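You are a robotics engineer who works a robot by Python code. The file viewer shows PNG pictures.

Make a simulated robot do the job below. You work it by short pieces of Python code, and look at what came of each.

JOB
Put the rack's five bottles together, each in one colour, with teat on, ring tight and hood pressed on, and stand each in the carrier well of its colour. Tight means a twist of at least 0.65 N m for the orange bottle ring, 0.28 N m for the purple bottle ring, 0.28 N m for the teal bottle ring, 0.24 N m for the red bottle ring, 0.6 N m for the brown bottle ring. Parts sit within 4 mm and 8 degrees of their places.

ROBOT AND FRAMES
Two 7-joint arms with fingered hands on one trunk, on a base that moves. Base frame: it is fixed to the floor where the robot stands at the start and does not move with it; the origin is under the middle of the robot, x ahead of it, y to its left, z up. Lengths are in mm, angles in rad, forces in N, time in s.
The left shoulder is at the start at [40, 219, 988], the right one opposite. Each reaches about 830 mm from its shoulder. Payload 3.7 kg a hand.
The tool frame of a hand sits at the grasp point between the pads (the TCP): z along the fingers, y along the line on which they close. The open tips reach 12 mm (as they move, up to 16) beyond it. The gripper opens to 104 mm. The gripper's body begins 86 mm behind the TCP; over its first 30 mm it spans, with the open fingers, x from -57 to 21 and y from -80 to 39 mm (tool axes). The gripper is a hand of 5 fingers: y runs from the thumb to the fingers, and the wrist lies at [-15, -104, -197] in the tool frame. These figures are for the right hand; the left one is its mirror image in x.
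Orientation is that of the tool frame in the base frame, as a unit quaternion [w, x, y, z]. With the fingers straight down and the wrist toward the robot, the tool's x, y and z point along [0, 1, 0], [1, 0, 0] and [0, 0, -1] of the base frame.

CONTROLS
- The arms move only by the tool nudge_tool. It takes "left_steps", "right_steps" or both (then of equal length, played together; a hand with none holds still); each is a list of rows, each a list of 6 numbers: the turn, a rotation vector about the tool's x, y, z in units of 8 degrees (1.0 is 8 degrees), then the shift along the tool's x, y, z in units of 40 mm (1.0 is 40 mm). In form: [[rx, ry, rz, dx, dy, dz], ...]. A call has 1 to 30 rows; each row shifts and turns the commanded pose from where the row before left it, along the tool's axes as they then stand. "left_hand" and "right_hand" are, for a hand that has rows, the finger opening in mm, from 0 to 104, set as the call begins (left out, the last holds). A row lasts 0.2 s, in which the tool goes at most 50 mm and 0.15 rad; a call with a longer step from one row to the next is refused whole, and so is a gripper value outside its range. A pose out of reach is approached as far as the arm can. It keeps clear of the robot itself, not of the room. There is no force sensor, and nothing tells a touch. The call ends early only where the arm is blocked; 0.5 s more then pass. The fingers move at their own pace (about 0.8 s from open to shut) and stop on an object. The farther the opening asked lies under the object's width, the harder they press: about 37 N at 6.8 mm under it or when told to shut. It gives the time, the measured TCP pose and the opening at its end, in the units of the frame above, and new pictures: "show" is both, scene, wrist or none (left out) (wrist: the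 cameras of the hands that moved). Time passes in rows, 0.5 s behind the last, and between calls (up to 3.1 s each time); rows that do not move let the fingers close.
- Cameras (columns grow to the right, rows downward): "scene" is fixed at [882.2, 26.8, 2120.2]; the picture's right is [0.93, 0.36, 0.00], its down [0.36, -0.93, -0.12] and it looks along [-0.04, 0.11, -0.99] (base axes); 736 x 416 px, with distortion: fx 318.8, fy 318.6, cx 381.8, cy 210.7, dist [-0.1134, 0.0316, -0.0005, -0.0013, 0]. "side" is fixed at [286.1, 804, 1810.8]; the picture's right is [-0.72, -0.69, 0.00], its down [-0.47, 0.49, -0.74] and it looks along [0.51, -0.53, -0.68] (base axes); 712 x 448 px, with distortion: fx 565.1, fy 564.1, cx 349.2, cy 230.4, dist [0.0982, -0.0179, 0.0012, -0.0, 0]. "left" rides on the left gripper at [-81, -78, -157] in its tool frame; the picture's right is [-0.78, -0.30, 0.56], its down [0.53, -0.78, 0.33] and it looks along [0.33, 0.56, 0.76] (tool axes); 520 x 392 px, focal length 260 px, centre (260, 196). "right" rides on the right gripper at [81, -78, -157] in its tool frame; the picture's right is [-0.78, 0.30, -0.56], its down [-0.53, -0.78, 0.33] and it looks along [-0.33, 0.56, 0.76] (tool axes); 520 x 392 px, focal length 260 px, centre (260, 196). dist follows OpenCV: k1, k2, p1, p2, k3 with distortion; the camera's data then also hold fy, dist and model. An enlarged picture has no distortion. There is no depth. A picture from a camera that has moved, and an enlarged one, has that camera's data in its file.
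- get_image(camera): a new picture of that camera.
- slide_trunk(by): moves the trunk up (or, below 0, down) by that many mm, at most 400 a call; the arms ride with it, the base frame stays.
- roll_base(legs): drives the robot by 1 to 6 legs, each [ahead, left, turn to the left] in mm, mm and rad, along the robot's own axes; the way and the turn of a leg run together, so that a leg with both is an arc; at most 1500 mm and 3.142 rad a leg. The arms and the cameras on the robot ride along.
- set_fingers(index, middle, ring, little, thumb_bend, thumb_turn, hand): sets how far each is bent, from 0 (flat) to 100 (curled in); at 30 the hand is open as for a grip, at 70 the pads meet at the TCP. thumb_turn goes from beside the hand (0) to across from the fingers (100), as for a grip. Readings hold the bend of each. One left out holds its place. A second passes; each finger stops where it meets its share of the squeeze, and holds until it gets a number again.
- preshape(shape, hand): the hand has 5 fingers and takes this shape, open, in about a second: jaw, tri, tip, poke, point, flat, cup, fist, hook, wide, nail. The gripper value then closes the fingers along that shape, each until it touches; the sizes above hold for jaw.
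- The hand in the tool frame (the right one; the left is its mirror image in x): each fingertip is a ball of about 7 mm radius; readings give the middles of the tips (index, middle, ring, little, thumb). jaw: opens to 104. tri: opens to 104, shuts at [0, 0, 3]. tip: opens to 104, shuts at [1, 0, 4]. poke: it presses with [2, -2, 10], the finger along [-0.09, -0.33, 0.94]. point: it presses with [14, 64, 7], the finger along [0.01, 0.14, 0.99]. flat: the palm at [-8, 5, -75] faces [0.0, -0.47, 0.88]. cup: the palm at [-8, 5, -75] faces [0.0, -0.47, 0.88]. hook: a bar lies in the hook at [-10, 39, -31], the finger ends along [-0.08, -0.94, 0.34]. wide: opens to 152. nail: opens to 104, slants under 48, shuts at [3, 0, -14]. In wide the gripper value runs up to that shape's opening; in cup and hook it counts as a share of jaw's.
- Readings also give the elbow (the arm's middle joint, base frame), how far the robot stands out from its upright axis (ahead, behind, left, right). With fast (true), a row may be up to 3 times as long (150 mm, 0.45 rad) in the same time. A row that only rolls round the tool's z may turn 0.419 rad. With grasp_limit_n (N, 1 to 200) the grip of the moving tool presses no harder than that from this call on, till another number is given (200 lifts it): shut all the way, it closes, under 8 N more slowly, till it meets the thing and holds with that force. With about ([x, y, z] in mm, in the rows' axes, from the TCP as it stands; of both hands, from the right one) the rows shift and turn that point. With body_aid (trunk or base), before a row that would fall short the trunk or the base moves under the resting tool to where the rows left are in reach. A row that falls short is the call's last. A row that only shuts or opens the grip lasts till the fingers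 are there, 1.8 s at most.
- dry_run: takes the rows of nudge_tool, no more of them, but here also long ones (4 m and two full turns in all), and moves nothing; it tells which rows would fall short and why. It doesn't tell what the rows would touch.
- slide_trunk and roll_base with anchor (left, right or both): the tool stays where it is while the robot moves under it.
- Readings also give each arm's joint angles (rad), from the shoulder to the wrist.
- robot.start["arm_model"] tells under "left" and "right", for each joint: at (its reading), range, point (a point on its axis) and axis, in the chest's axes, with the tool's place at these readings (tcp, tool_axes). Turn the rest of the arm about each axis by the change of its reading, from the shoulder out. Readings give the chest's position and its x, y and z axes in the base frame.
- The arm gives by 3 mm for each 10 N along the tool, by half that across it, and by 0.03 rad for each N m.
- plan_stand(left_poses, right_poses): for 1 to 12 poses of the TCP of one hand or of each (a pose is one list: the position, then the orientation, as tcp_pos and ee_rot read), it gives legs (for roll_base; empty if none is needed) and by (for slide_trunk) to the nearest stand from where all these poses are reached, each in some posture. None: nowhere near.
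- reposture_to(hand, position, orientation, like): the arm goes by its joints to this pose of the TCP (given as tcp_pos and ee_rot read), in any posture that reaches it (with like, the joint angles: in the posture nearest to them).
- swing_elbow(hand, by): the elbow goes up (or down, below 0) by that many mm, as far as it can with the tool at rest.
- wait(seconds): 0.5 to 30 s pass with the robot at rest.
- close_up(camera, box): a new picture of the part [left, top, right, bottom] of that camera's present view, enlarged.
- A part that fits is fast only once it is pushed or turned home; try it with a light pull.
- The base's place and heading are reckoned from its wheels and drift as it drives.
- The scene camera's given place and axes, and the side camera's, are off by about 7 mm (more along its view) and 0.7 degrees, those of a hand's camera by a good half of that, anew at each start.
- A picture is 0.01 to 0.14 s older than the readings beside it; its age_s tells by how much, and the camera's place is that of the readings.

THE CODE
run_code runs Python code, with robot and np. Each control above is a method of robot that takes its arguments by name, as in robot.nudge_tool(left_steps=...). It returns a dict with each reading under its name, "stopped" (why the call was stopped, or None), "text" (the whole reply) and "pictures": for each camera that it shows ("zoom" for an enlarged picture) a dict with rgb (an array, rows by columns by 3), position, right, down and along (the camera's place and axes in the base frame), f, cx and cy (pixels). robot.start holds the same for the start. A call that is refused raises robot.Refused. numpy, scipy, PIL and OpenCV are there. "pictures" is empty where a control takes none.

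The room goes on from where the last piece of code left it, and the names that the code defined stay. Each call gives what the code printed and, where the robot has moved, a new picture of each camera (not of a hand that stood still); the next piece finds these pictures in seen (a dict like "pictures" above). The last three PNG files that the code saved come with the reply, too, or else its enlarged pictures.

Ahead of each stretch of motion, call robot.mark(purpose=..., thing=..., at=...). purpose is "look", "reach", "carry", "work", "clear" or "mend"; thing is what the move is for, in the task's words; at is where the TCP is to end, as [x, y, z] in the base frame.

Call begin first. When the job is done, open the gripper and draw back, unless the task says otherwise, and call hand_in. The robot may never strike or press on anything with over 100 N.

Request:
begin()

```text
The code runs in /workdir/runs/start0.
t: 0.0
left_tcp_pos: [489.1, 52.3, 1192.0]
left_ee_rot: [0.0, 0.708, 0.707, 0.0]
left_grip_width: 103.5
left_shape: jaw
left_bend: [30.0, 30.0, 30.0, 30.0, 30.0, 97.0]
left_fingertips: [[-6.6, 58.1, 3.5], [11.4, 59.1, 4.0], [28.3, 60.0, -0.5], [42.5, 58.1, -19.1], [0.1, -58.6, 2.0]]
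left_joint angles: [2.173, 0.145, -1.016, 1.037, 1.23, -2.011, 0.805]
left_elbow: [298.0, 247.5, 1177.0]
right_tcp_pos: [417.0, -272.2, 1212.3]
right_ee_rot: [0.0, 0.708, 0.706, 0.001]
right_grip_width: 103.9
right_shape: jaw
right_bend: [30.0, 30.0, 30.0, 30.0, 30.0, 97.0]
right_fingertips: [[6.1, 57.8, 2.8], [-11.0, 59.5, 4.7], [-28.3, 59.1, 0.2], [-43.0, 57.6, -19.4], [-0.2, -59.1, 2.1]]
right_joint angles: [2.393, 0.742, -1.269, 1.316, -1.548, 2.011, -2.541]
right_elbow: [205.1, -417.9, 1174.6]
trunk travel left (down, up): [-225.0, 246.0]
robot x, y, heading: [-2.0, -2.8, -0.001]
stands out: [565.0, 428.0, 326.0, 494.0]
chest position: [0.7, -0.6, 987.1]
chest axes: [[1.0, 0.0, -0.0013], [0.0, 1.0, 0.0011], [0.0013, -0.0011, 1.0]]
at 0 s; pictures: scene, right, left, side
```

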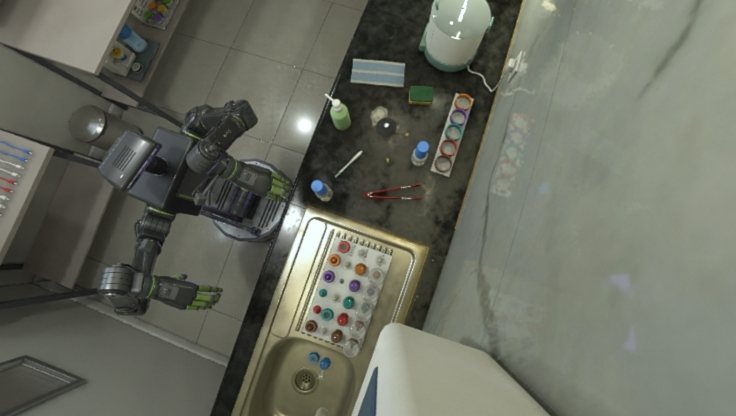

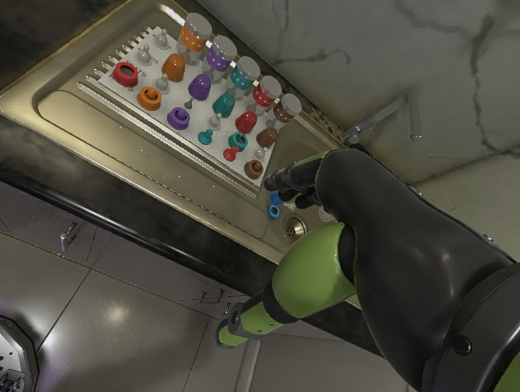

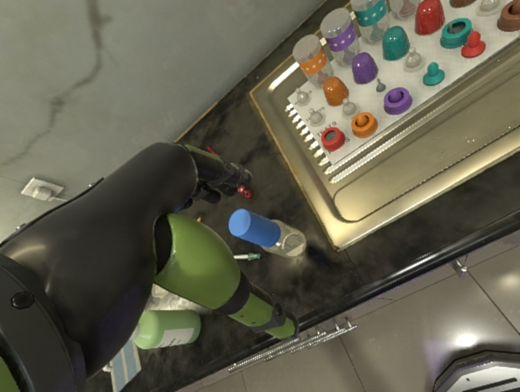

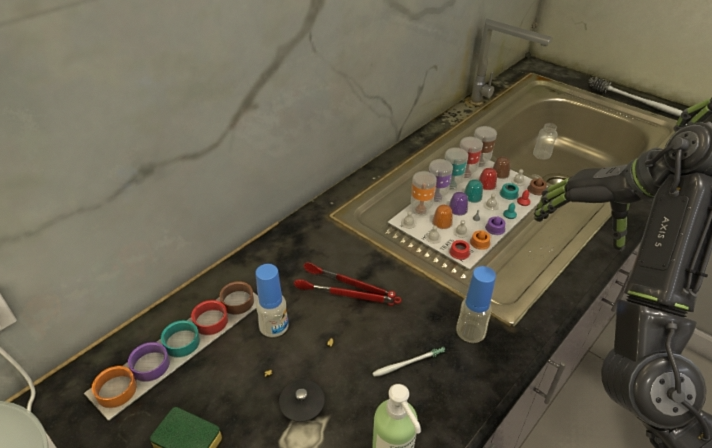

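```python
import json, os
print(robot.start.keys())
for k,v in robot.start.items():
    if k not in ('pictures','text'): print(k, v)
for c,p in robot.start['pictures'].items():
    print(c, {k:(v if k!='rgb' else v.shape) for k,v in p.items()})
print(os.listdir('.'))
r=robot.close_up(camera='side', box=[380,110,560,270])
print(r['text'])
r=robot.close_up(camera='scene', box=[285,225,405,365])
print(r['text'])
r=robot.close_up(camera='right', box=[90,0,310,190])
print(r['text'])
```

```text
dict_keys(['stopped', 'text', 't', 'left_tcp_pos', 'left_ee_rot', 'left_grip_width', 'left_shape', 'left_bend', 'left_fingertips', 'left_joint angles', 'left_elbow', 'right_tcp_pos', 'right_ee_rot', 'right_grip_width', 'right_shape', 'right_bend', 'right_fingertips', 'right_joint angles', 'right_elbow', 'trunk travel left (down, up)', 'robot x, y, heading', 'stands out', 'chest position', 'chest axes', 'pictures', 'arm_model'])
stopped None
t 0.0
left_tcp_pos [489.1, 52.3, 1192.0]
left_ee_rot [0.0, 0.708, 0.707, 0.0]
left_grip_width 103.5
left_shape jaw
left_bend [30.0, 30.0, 30.0, 30.0, 30.0, 97.0]
left_fingertips [[-6.6, 58.1, 3.5], [11.4, 59.1, 4.0], [28.3, 60.0, -0.5], [42.5, 58.1, -19.1], [0.1, -58.6, 2.0]]
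left_joint angles [2.173, 0.145, -1.016, 1.037, 1.23, -2.011, 0.805]
left_elbow [298.0, 247.5, 1177.0]
right_tcp_pos [417.0, -272.2, 1212.3]
right_ee_rot [0.0, 0.708, 0.706, 0.001]
right_grip_width 103.9
right_shape jaw
right_bend [30.0, 30.0, 30.0, 30.0, 30.0, 97.0]
right_fingertips [[6.1, 57.8, 2.8], [-11.0, 59.5, 4.7], [-28.3, 59.1, 0.2], [-43.0, 57.6, -19.4], [-0.2, -59.1, 2.1]]
right_joint angles [2.393, 0.742, -1.269, 1.316, -1.548, 2.011, -2.541]
right_elbow [205.1, -417.9, 1174.6]
trunk travel left (down, up) [-225.0, 246.0]
robot x, y, heading [-2.0, -2.8, -0.001]
stands out [565.0, 428.0, 326.0, 494.0]
chest position [0.7, -0.6, 987.1]
chest axes [[1.0, 0.0, -0.0013], [0.0, 1.0, 0.0011], [0.0013, -0.0011, 1.0]]
arm_model {'left': {'at': [2.17224, 0.14469, -1.01648, 1.03742, 1.23028, -2.01062, 0.80442], 'range': [[-1.15192, 2.96706], [-0.40143, 2.56563], [-2.56563, 2.56563], [0.03491, 2.51327], [-2.86234, 2.86234], [-2.00713, 2.00713], [-3.00197, 3.00197]], 'point': [[38.8, 151.7, 0.5], [38.8, 220.3, 0.4], [116.3, 234.1, 53.7], [293.4, 249.4, 188.3], [332.4, 199.5, 260.2], [381.1, 70.0, 403.4], [414.2, 70.0, 359.5]], 'axis': [[0.0, -1.0, 0.0011], [-0.5668, 0.0009, 0.8238], [-0.8152, -0.1449, -0.5607], [0.5445, -0.5215, -0.6569], [-0.2447, 0.6503, -0.7192], [-0.5744, -0.6948, -0.4329], [-0.6027, 0.001, 0.798]], 'slides': [False, False, False, False, False, False, False], 'tcp': [485.8, 54.7, 206.3], 'tool_axes': [[-0.0007, 1.0, -0.0018], [1.0, 0.0007, 0.001], [0.0011, -0.0018, -1.0]]}, 'right': {'at': [2.3925, 0.74211, -1.26816, 1.31633, -1.54793, 2.01044, -2.5419], 'range': [[-1.15192, 2.96706], [-0.40143, 2.56563], [-2.56563, 2.56563], [0.03491, 2.51327], [-2.86234, 2.86234], [-2.00713, 2.00713], [-3.00197, 3.00197]], 'point': [[38.8, -149.5, 0.8], [38.8, -218.0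, 0.9], [86.5, -282.3, 52.4], [202.1, -418.1, 186.0], [242.5, -386.8, 267.1], [310.1, -284.9, 424.2], [343.3, -285.1, 380.4]], 'axis': [[0.0, -1.0, 0.0011], [0.7332, -0.0008, -0.68], [0.5012, -0.6753, 0.5411], [-0.8368, -0.219, 0.5017], [0.3394, 0.5116, 0.7894], [-0.4485, 0.8256, -0.3423], [0.6038, -0.0024, -0.7972]], 'slides': [False, False, False, False, False, False, False], 'tcp': [415.0, -270.5, 227.2], 'tool_axes': [[0.0017, 1.0, -0.0018], [1.0, -0.0017, 0.0024], [0.0024, -0.0018, -1.0]]}}
scene {'position': array([ 882.2,   26.8, 2120.2]), 'right': array([0.9326, 0.361 , 0.    ]), 'down': array([ 0.3583, -0.9254, -0.1232]), 'along': array([-0.0445,  0.1149, -0.9924]), 'f': 318.8, 'cx': 381.8, 'cy': 210.7, 'fy': 318.6, 'dist': array([-0.1134,  0.0316, -0.0005, -0.0013,  0.    ]), 'model': 'radial', 'age_s': 0.096, 'rgb': (416, 736, 3)}
right {'position': array([ 341. , -192.2, 1369.4]), 'right': array([ 0.2945, -0.7775,  0.5557]), 'down': array([-0.7779, -0.5327, -0.3331]), 'along': array([ 0.5551, -0.3343, -0.7617]), 'f': 260.5, 'cx': 260.0, 'cy': 196.0, 'age_s': 0.051, 'rgb': (392, 520, 3)}
left {'position': array([ 411.3,  -28.5, 1349.5]), 'right': array([-0.2954, -0.7766, -0.5565]), 'down': array([-0.7778,  0.5337, -0.3319]), 'along': array([ 0.5547,  0.3348, -0.7617]), 'f': 260.5, 'cx': 260.0, 'cy': 196.0, 'age_s': 0.035, 'rgb': (392, 520, 3)}
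side {'position': array([ 286.1,  804. , 1810.8]), 'right': array([-0.7191, -0.6949,  0.    ]), 'down': array([-0.4696,  0.4859, -0.7372]), 'along': array([ 0.5123, -0.5301, -0.6757]), 'f': 565.1, 'cx': 349.2, 'cy': 230.4, 'fy': 564.1, 'dist': array([ 0.0982, -0.0179,  0.0012, -0.    ,  0.    ]), 'model': 'radial', 'age_s': 0.095, 'rgb': (448, 712, 3)}
['now.json', '.link', '.new', '.mark', '.shown', 'printed.txt', 'pics']
2.81 times; it has an f, cx and cy of its own
2.85 times; it has an f, cx and cy of its own
2.06 times; it has an f, cx and cy of its own
at 0 s; pictures: 002_zoom.png, 003_zoom.png, 004_zoom.png
```

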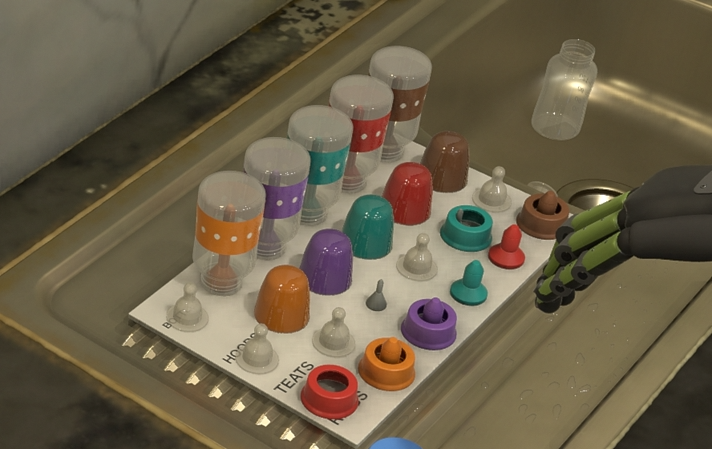

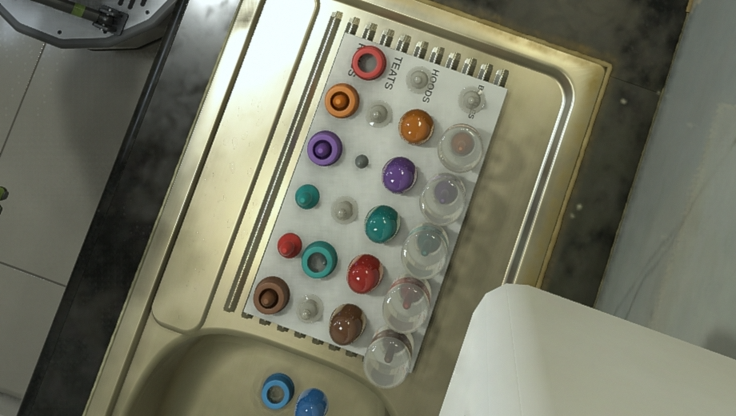

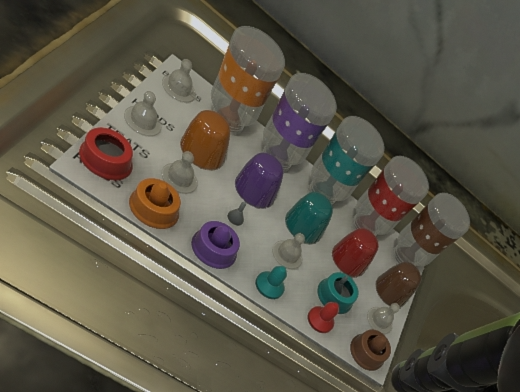

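```python
from PIL import Image
def save(r, name, scale=1.5):
    p=r['pictures']['zoom']
    im=Image.fromarray(p['rgb'])
    im=im.resize((int(im.width*scale),int(im.height*scale)),Image.LANCZOS)
    im.save(name)
    return p
z1=save(robot.close_up(camera='side', box=[395,190,515,265]),'a.png')
z2=save(robot.close_up(camera='side', box=[440,150,560,225]),'b.png')
z3=save(robot.close_up(camera='side', box=[395,120,515,215]),'c.png')
print({k:(v if k!='rgb' else v.shape) for k,v in z1.items()})
```

```text
{'position': array([ 286.1,  804. , 1810.8]), 'right': array([-0.7191, -0.6949,  0.    ]), 'down': array([-0.4696,  0.4859, -0.7372]), 'along': array([ 0.5123, -0.5301, -0.6757]), 'f': 3378.0, 'cx': -272.6, 'cy': 241.8, 'age_s': 0.095, 'rgb': (449, 712, 3)}
at 0 s; pictures: a.png, b.png, c.png
```

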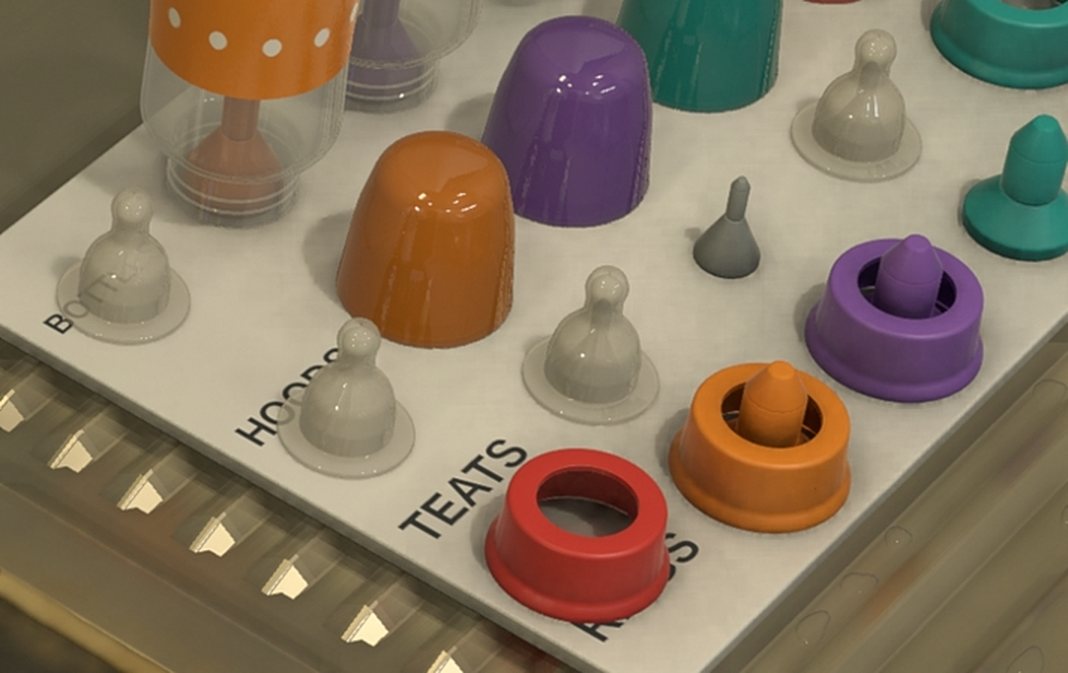

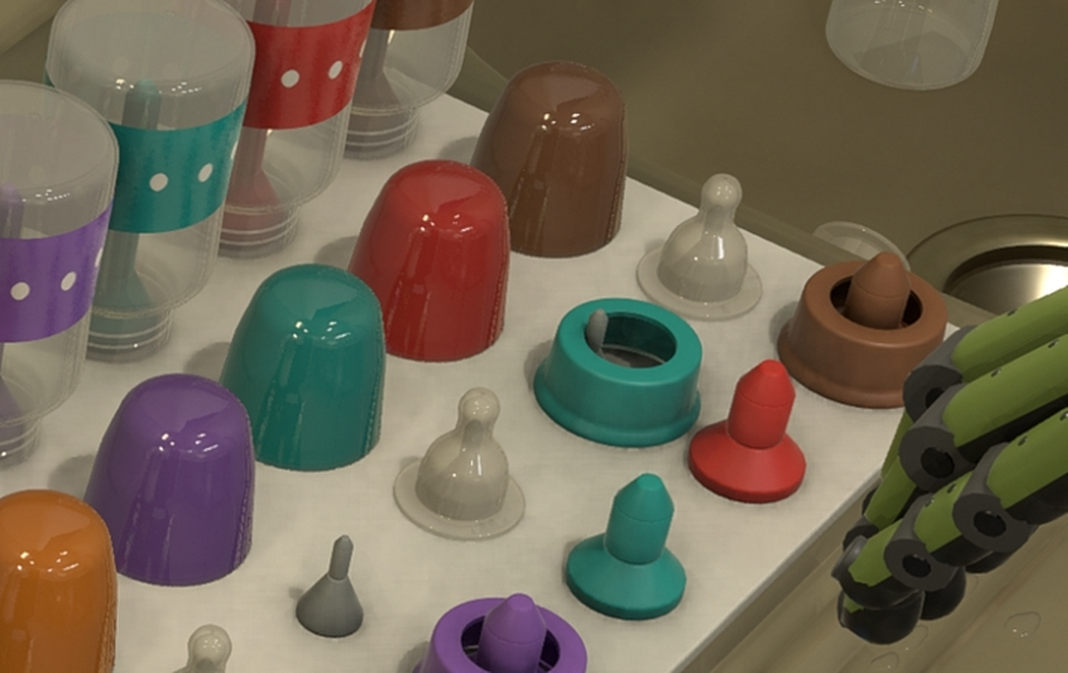

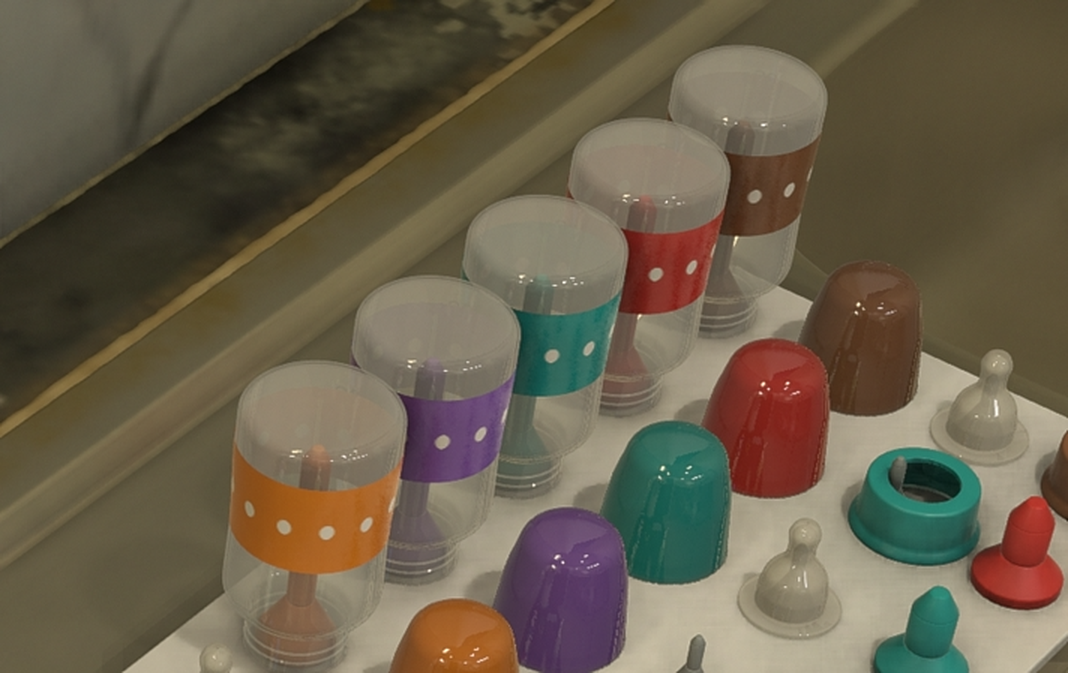

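```python
z4=save(robot.close_up(camera='side', box=[75,255,310,425]),'a.png')
z5=save(robot.close_up(camera='scene', box=[290,70,520,220]),'b.png')
z6=save(robot.close_up(camera='scene', box=[200,130,560,416]),'c.png')
```

```text
at 0 s; pictures: a.png, b.png, c.png
```

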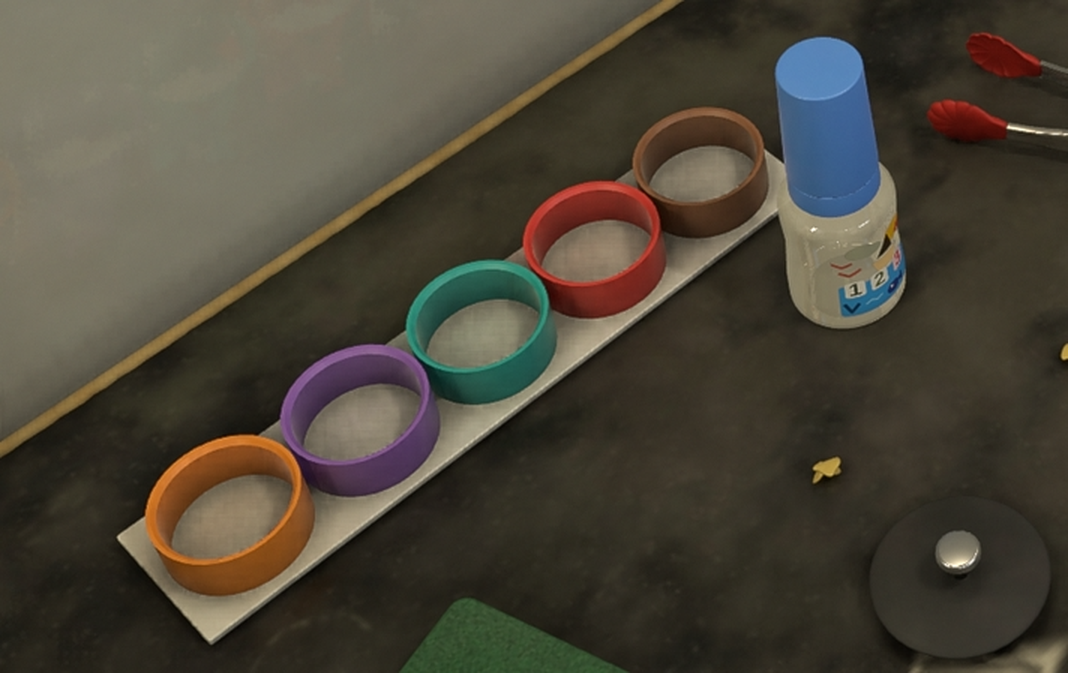

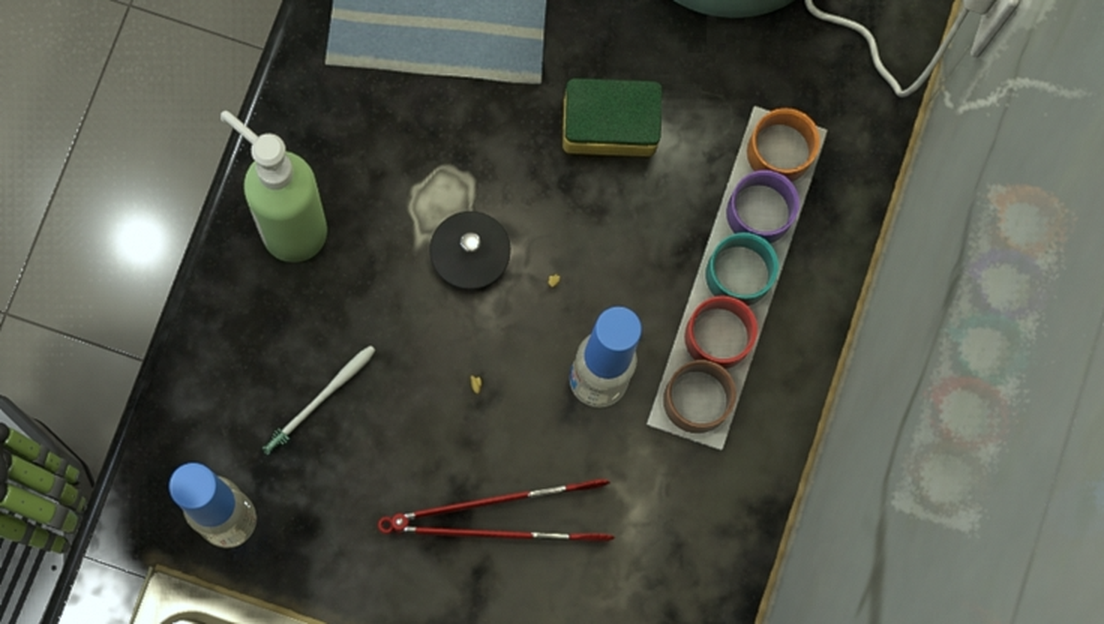

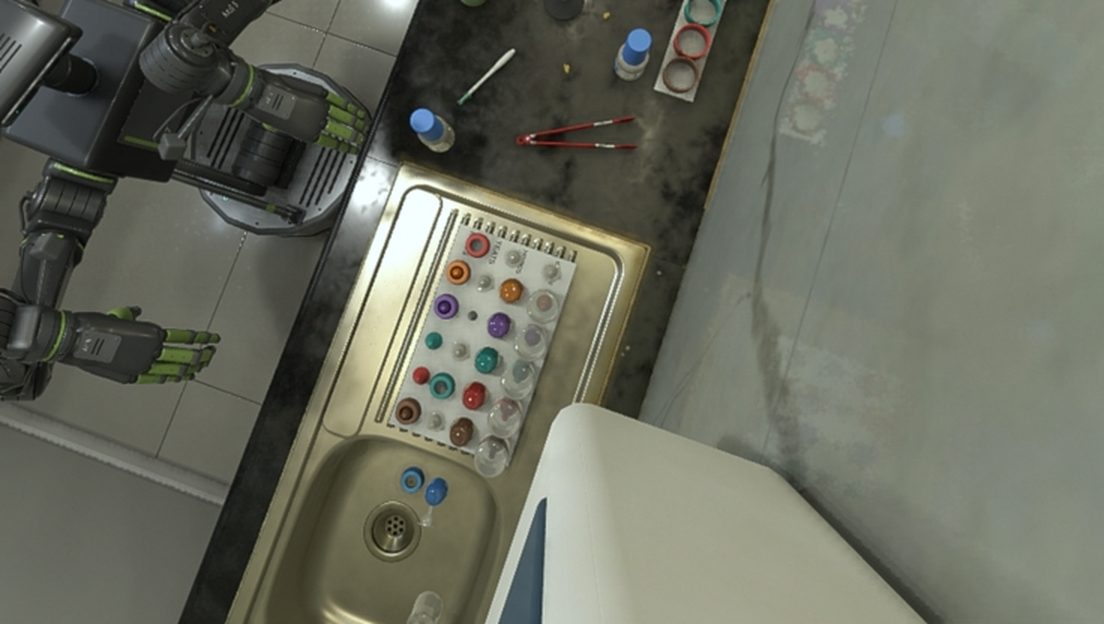

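```python
lib = r'''
import numpy as np, cv2
from PIL import Image, ImageDraw
from scipy.spatial.transform import Rotation as Rot
from scipy.optimize import least_squares
def camR(p):
    R=np.array([p['right'],p['down'],p['along']],float)
    u,s,vt=np.linalg.svd(R); return u@vt
def proj(p,X):
    X=np.atleast_2d(np.array(X,float))
    c=(X-np.array(p['position']))@camR(p).T
    x=c[:,0]/c[:,2]; y=c[:,1]/c[:,2]
    if p.get('dist') is not None:
        k1,k2,p1,p2,k3=p['dist']; r2=x*x+y*y
        s=1+k1*r2+k2*r2*r2+k3*r2**3
        x,y=x*s+2*p1*x*y+p2*(r2+2*x*x), y*s+p1*(r2+2*y*y)+2*p2*x*y
    return np.stack([p['f']*x+p['cx'],p.get('fy',p['f'])*y+p['cy']],1)
def ray(p,uv):
    x=(uv[0]-p['cx'])/p['f']; y=(uv[1]-p['cy'])/p.get('fy',p['f'])
    if p.get('dist') is not None:
        x,y=cv2.undistortPoints(np.array([[[x,y]]],float),np.eye(3),np.array(p['dist'],float))[0,0]
    d=camR(p).T@np.array([x,y,1.]); return np.array(p['position'],float), d/np.linalg.norm(d)
def onz(p,uv,z):
    o,d=ray(p,uv); return o+d*(z-o[2])/d[2]
def tri(obs):
    A=np.zeros((3,3)); b=np.zeros(3); rs=[]
    for p,uv in obs:
        o,d=ray(p,uv); M=np.eye(3)-np.outer(d,d); A+=M; b+=M@o; rs.append((o,M))
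    X=np.linalg.solve(A,b)
    return X,[round(float(np.linalg.norm(M@(X-o))),1) for o,M in rs]
def scaled(p,s):
    q=dict(p); im=Image.fromarray(p['rgb'])
    im=im.resize((int(round(im.width*s)),int(round(im.height*s))),Image.LANCZOS)
    q['rgb']=np.array(im); q['f']=p['f']*s
    if 'fy' in p: q['fy']=p['fy']*s
    q['cx']=(p['cx']+.5)*s-.5; q['cy']=(p['cy']+.5)*s-.5
    return q
def show(p,name,pts=None,lines=None,grid=0):
    im=Image.fromarray(p['rgb']).convert('RGB'); d=ImageDraw.Draw(im)
    if grid:
        for x in range(0,im.width,grid):
            d.line([x,0,x,6],fill=(255,255,0)); d.text((x+2,6),str(x),fill=(255,255,0))
        for y in range(0,im.height,grid):
            d.line([0,y,6,y],fill=(255,255,0)); d.text((8,y),str(y),fill=(255,255,0))
    if lines is not None:
        for L in lines:
            uv=proj(p,L); d.line([tuple(x) for x in uv],fill=(0,255,0),width=1)
    if pts is not None:
        for u,v in proj(p,pts):
            d.line([u-4,v,u+4,v],fill=(255,0,255)); d.line([u,v-4,u,v+4],fill=(255,0,255))
    im.save(name)
def circ(c,r,n=48,R=None):
    a=np.linspace(0,2*np.pi,n+1); P=np.stack([r*np.cos(a),r*np.sin(a),0*a],1)
    if R is not None: P=P@R.T
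    return P+np.array(c,float)
def q2R(q): return Rot.from_quat([q[1],q[2],q[3],q[0]]).as_matrix()
def R2q(R):
    q=Rot.from_matrix(R).as_quat(); return [float(q[3]),float(q[0]),float(q[1]),float(q[2])]
'''
open('lib.py','w').write(lib); exec(lib)
np.set_printoptions(precision=1,suppress=True,linewidth=160)
def zoom(cam,box,s=1.5):
    return scaled(robot.close_up(camera=cam,box=[int(round(b)) for b in box])['pictures']['zoom'],s)
S0=robot.start['pictures']
Zsc=zoom('scene',[290,230,400,360],2.4); show(Zsc,'a.png',grid=100)
Zsd=zoom('side',[380,115,560,270],2.0); show(Zsd,'b.png',grid=100)
Zl=zoom('left',[275,0,520,185],2.4); show(Zl,'c.png',grid=100)
print(Zsc['rgb'].shape,Zsd['rgb'].shape,Zl['rgb'].shape)
```

```text
(998, 1766, 3) (898, 1424, 3) (941, 1248, 3)
at 0 s; pictures: a.png, b.png, c.png
```

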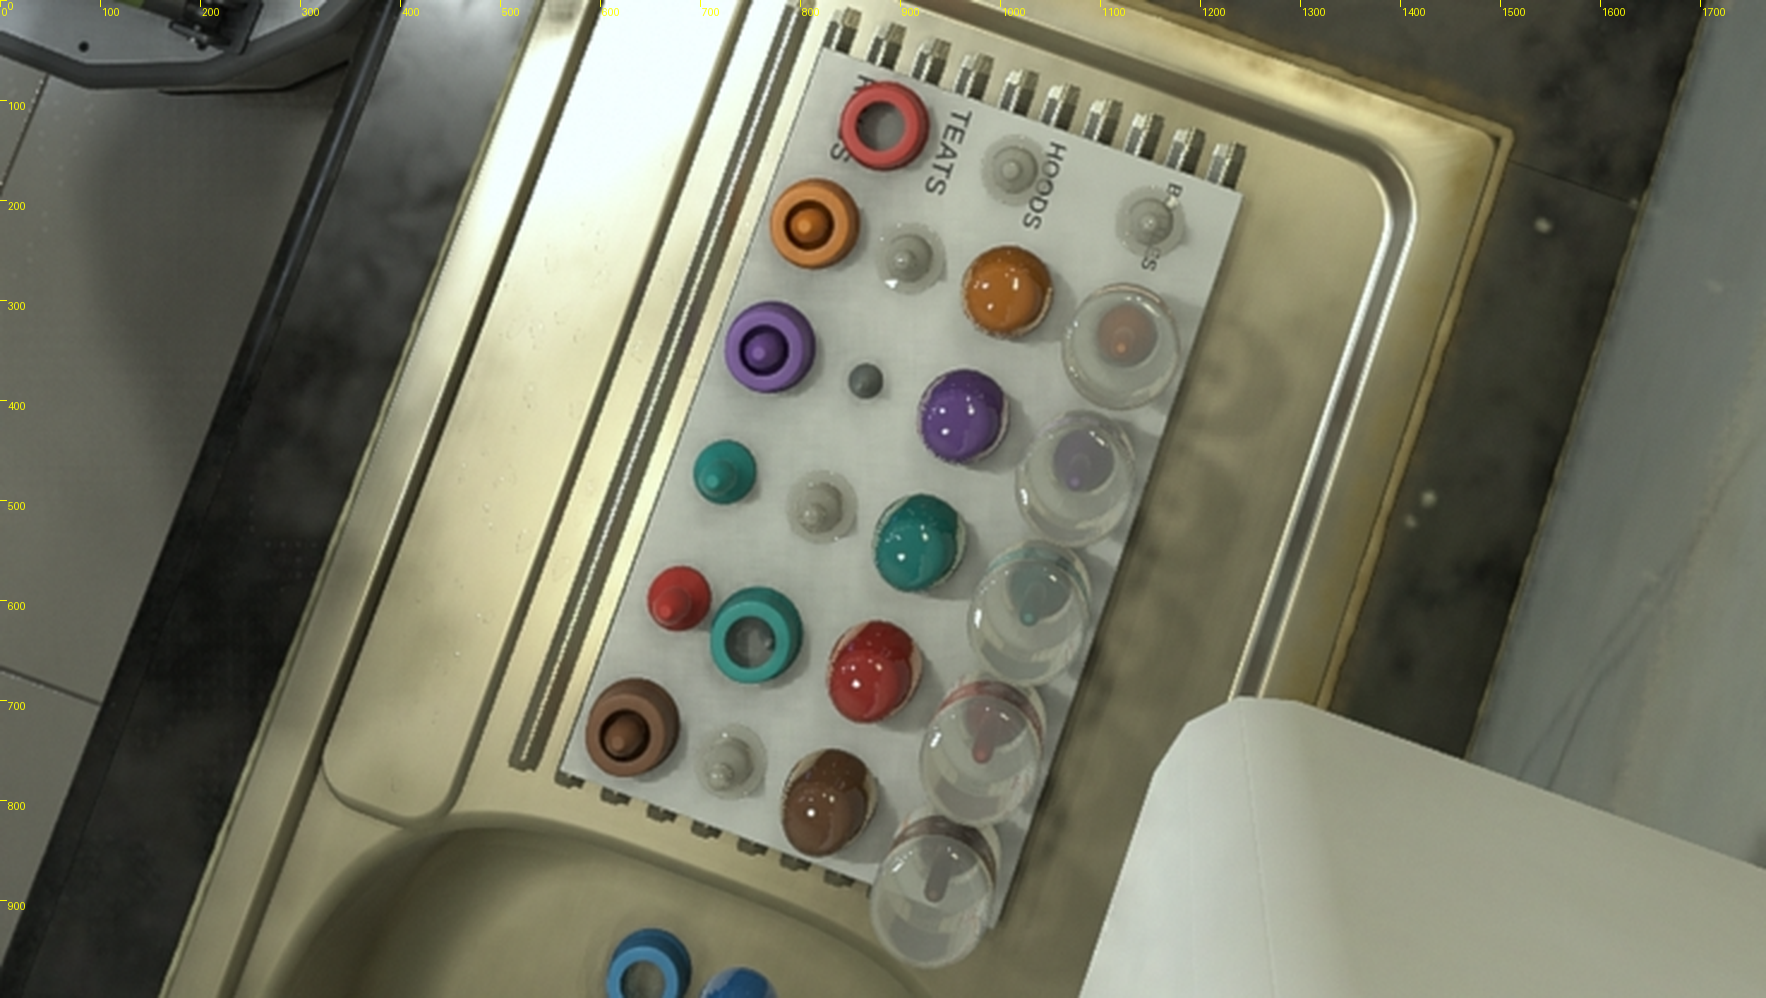

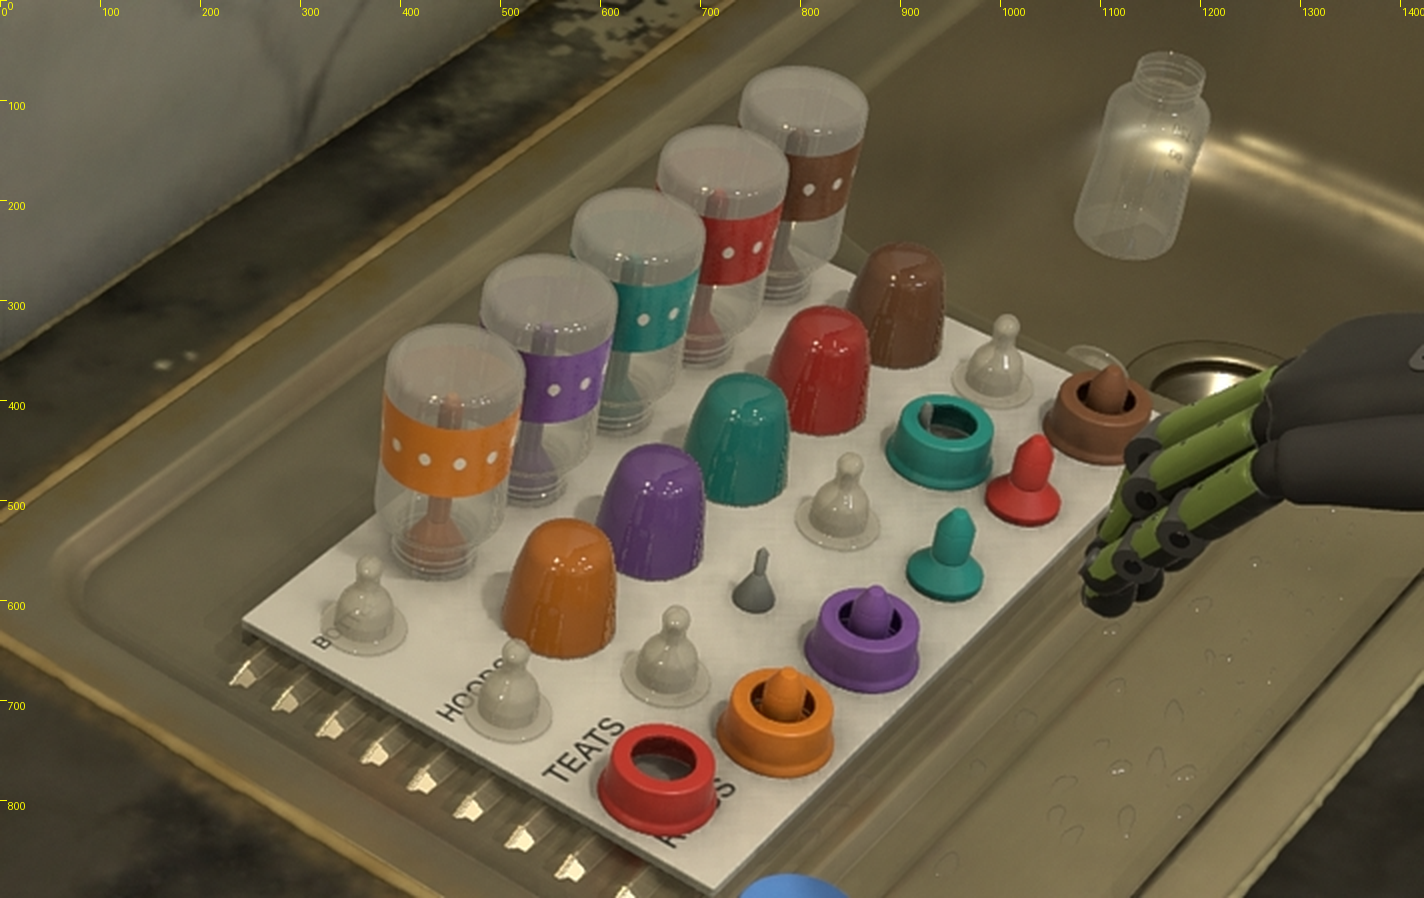

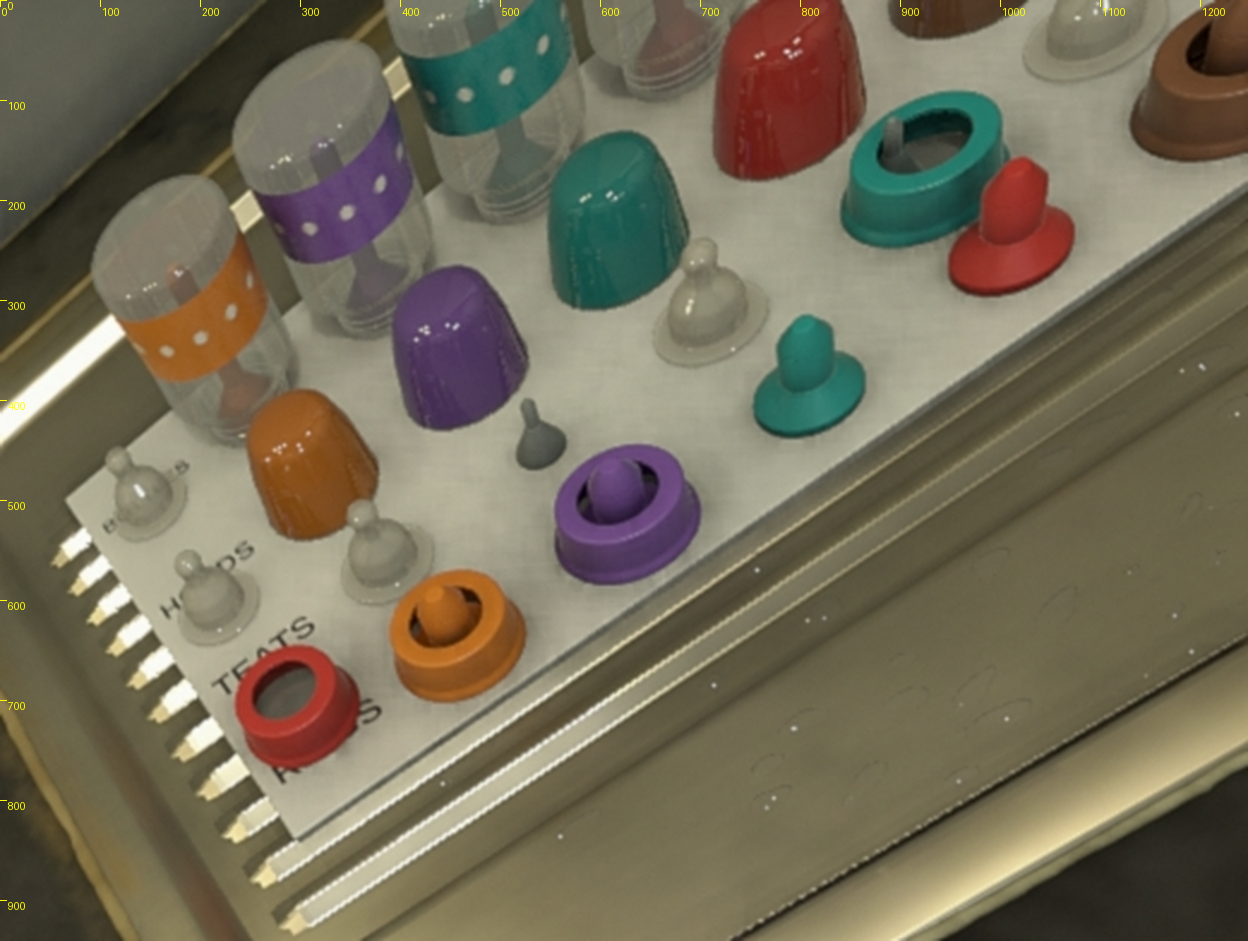

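```python
Zr=zoom('right',[85,5,310,185],2.6); show(Zr,'a.png',grid=100)
Zsc2=zoom('scene',[300,80,490,215],2.2); show(Zsc2,'b.png',grid=100)
Zsd2=zoom('side',[75,235,520,448],2.4); show(Zsd2,'c.png',grid=100)
```

```text
at 0 s; pictures: a.png, b.png, c.png
```

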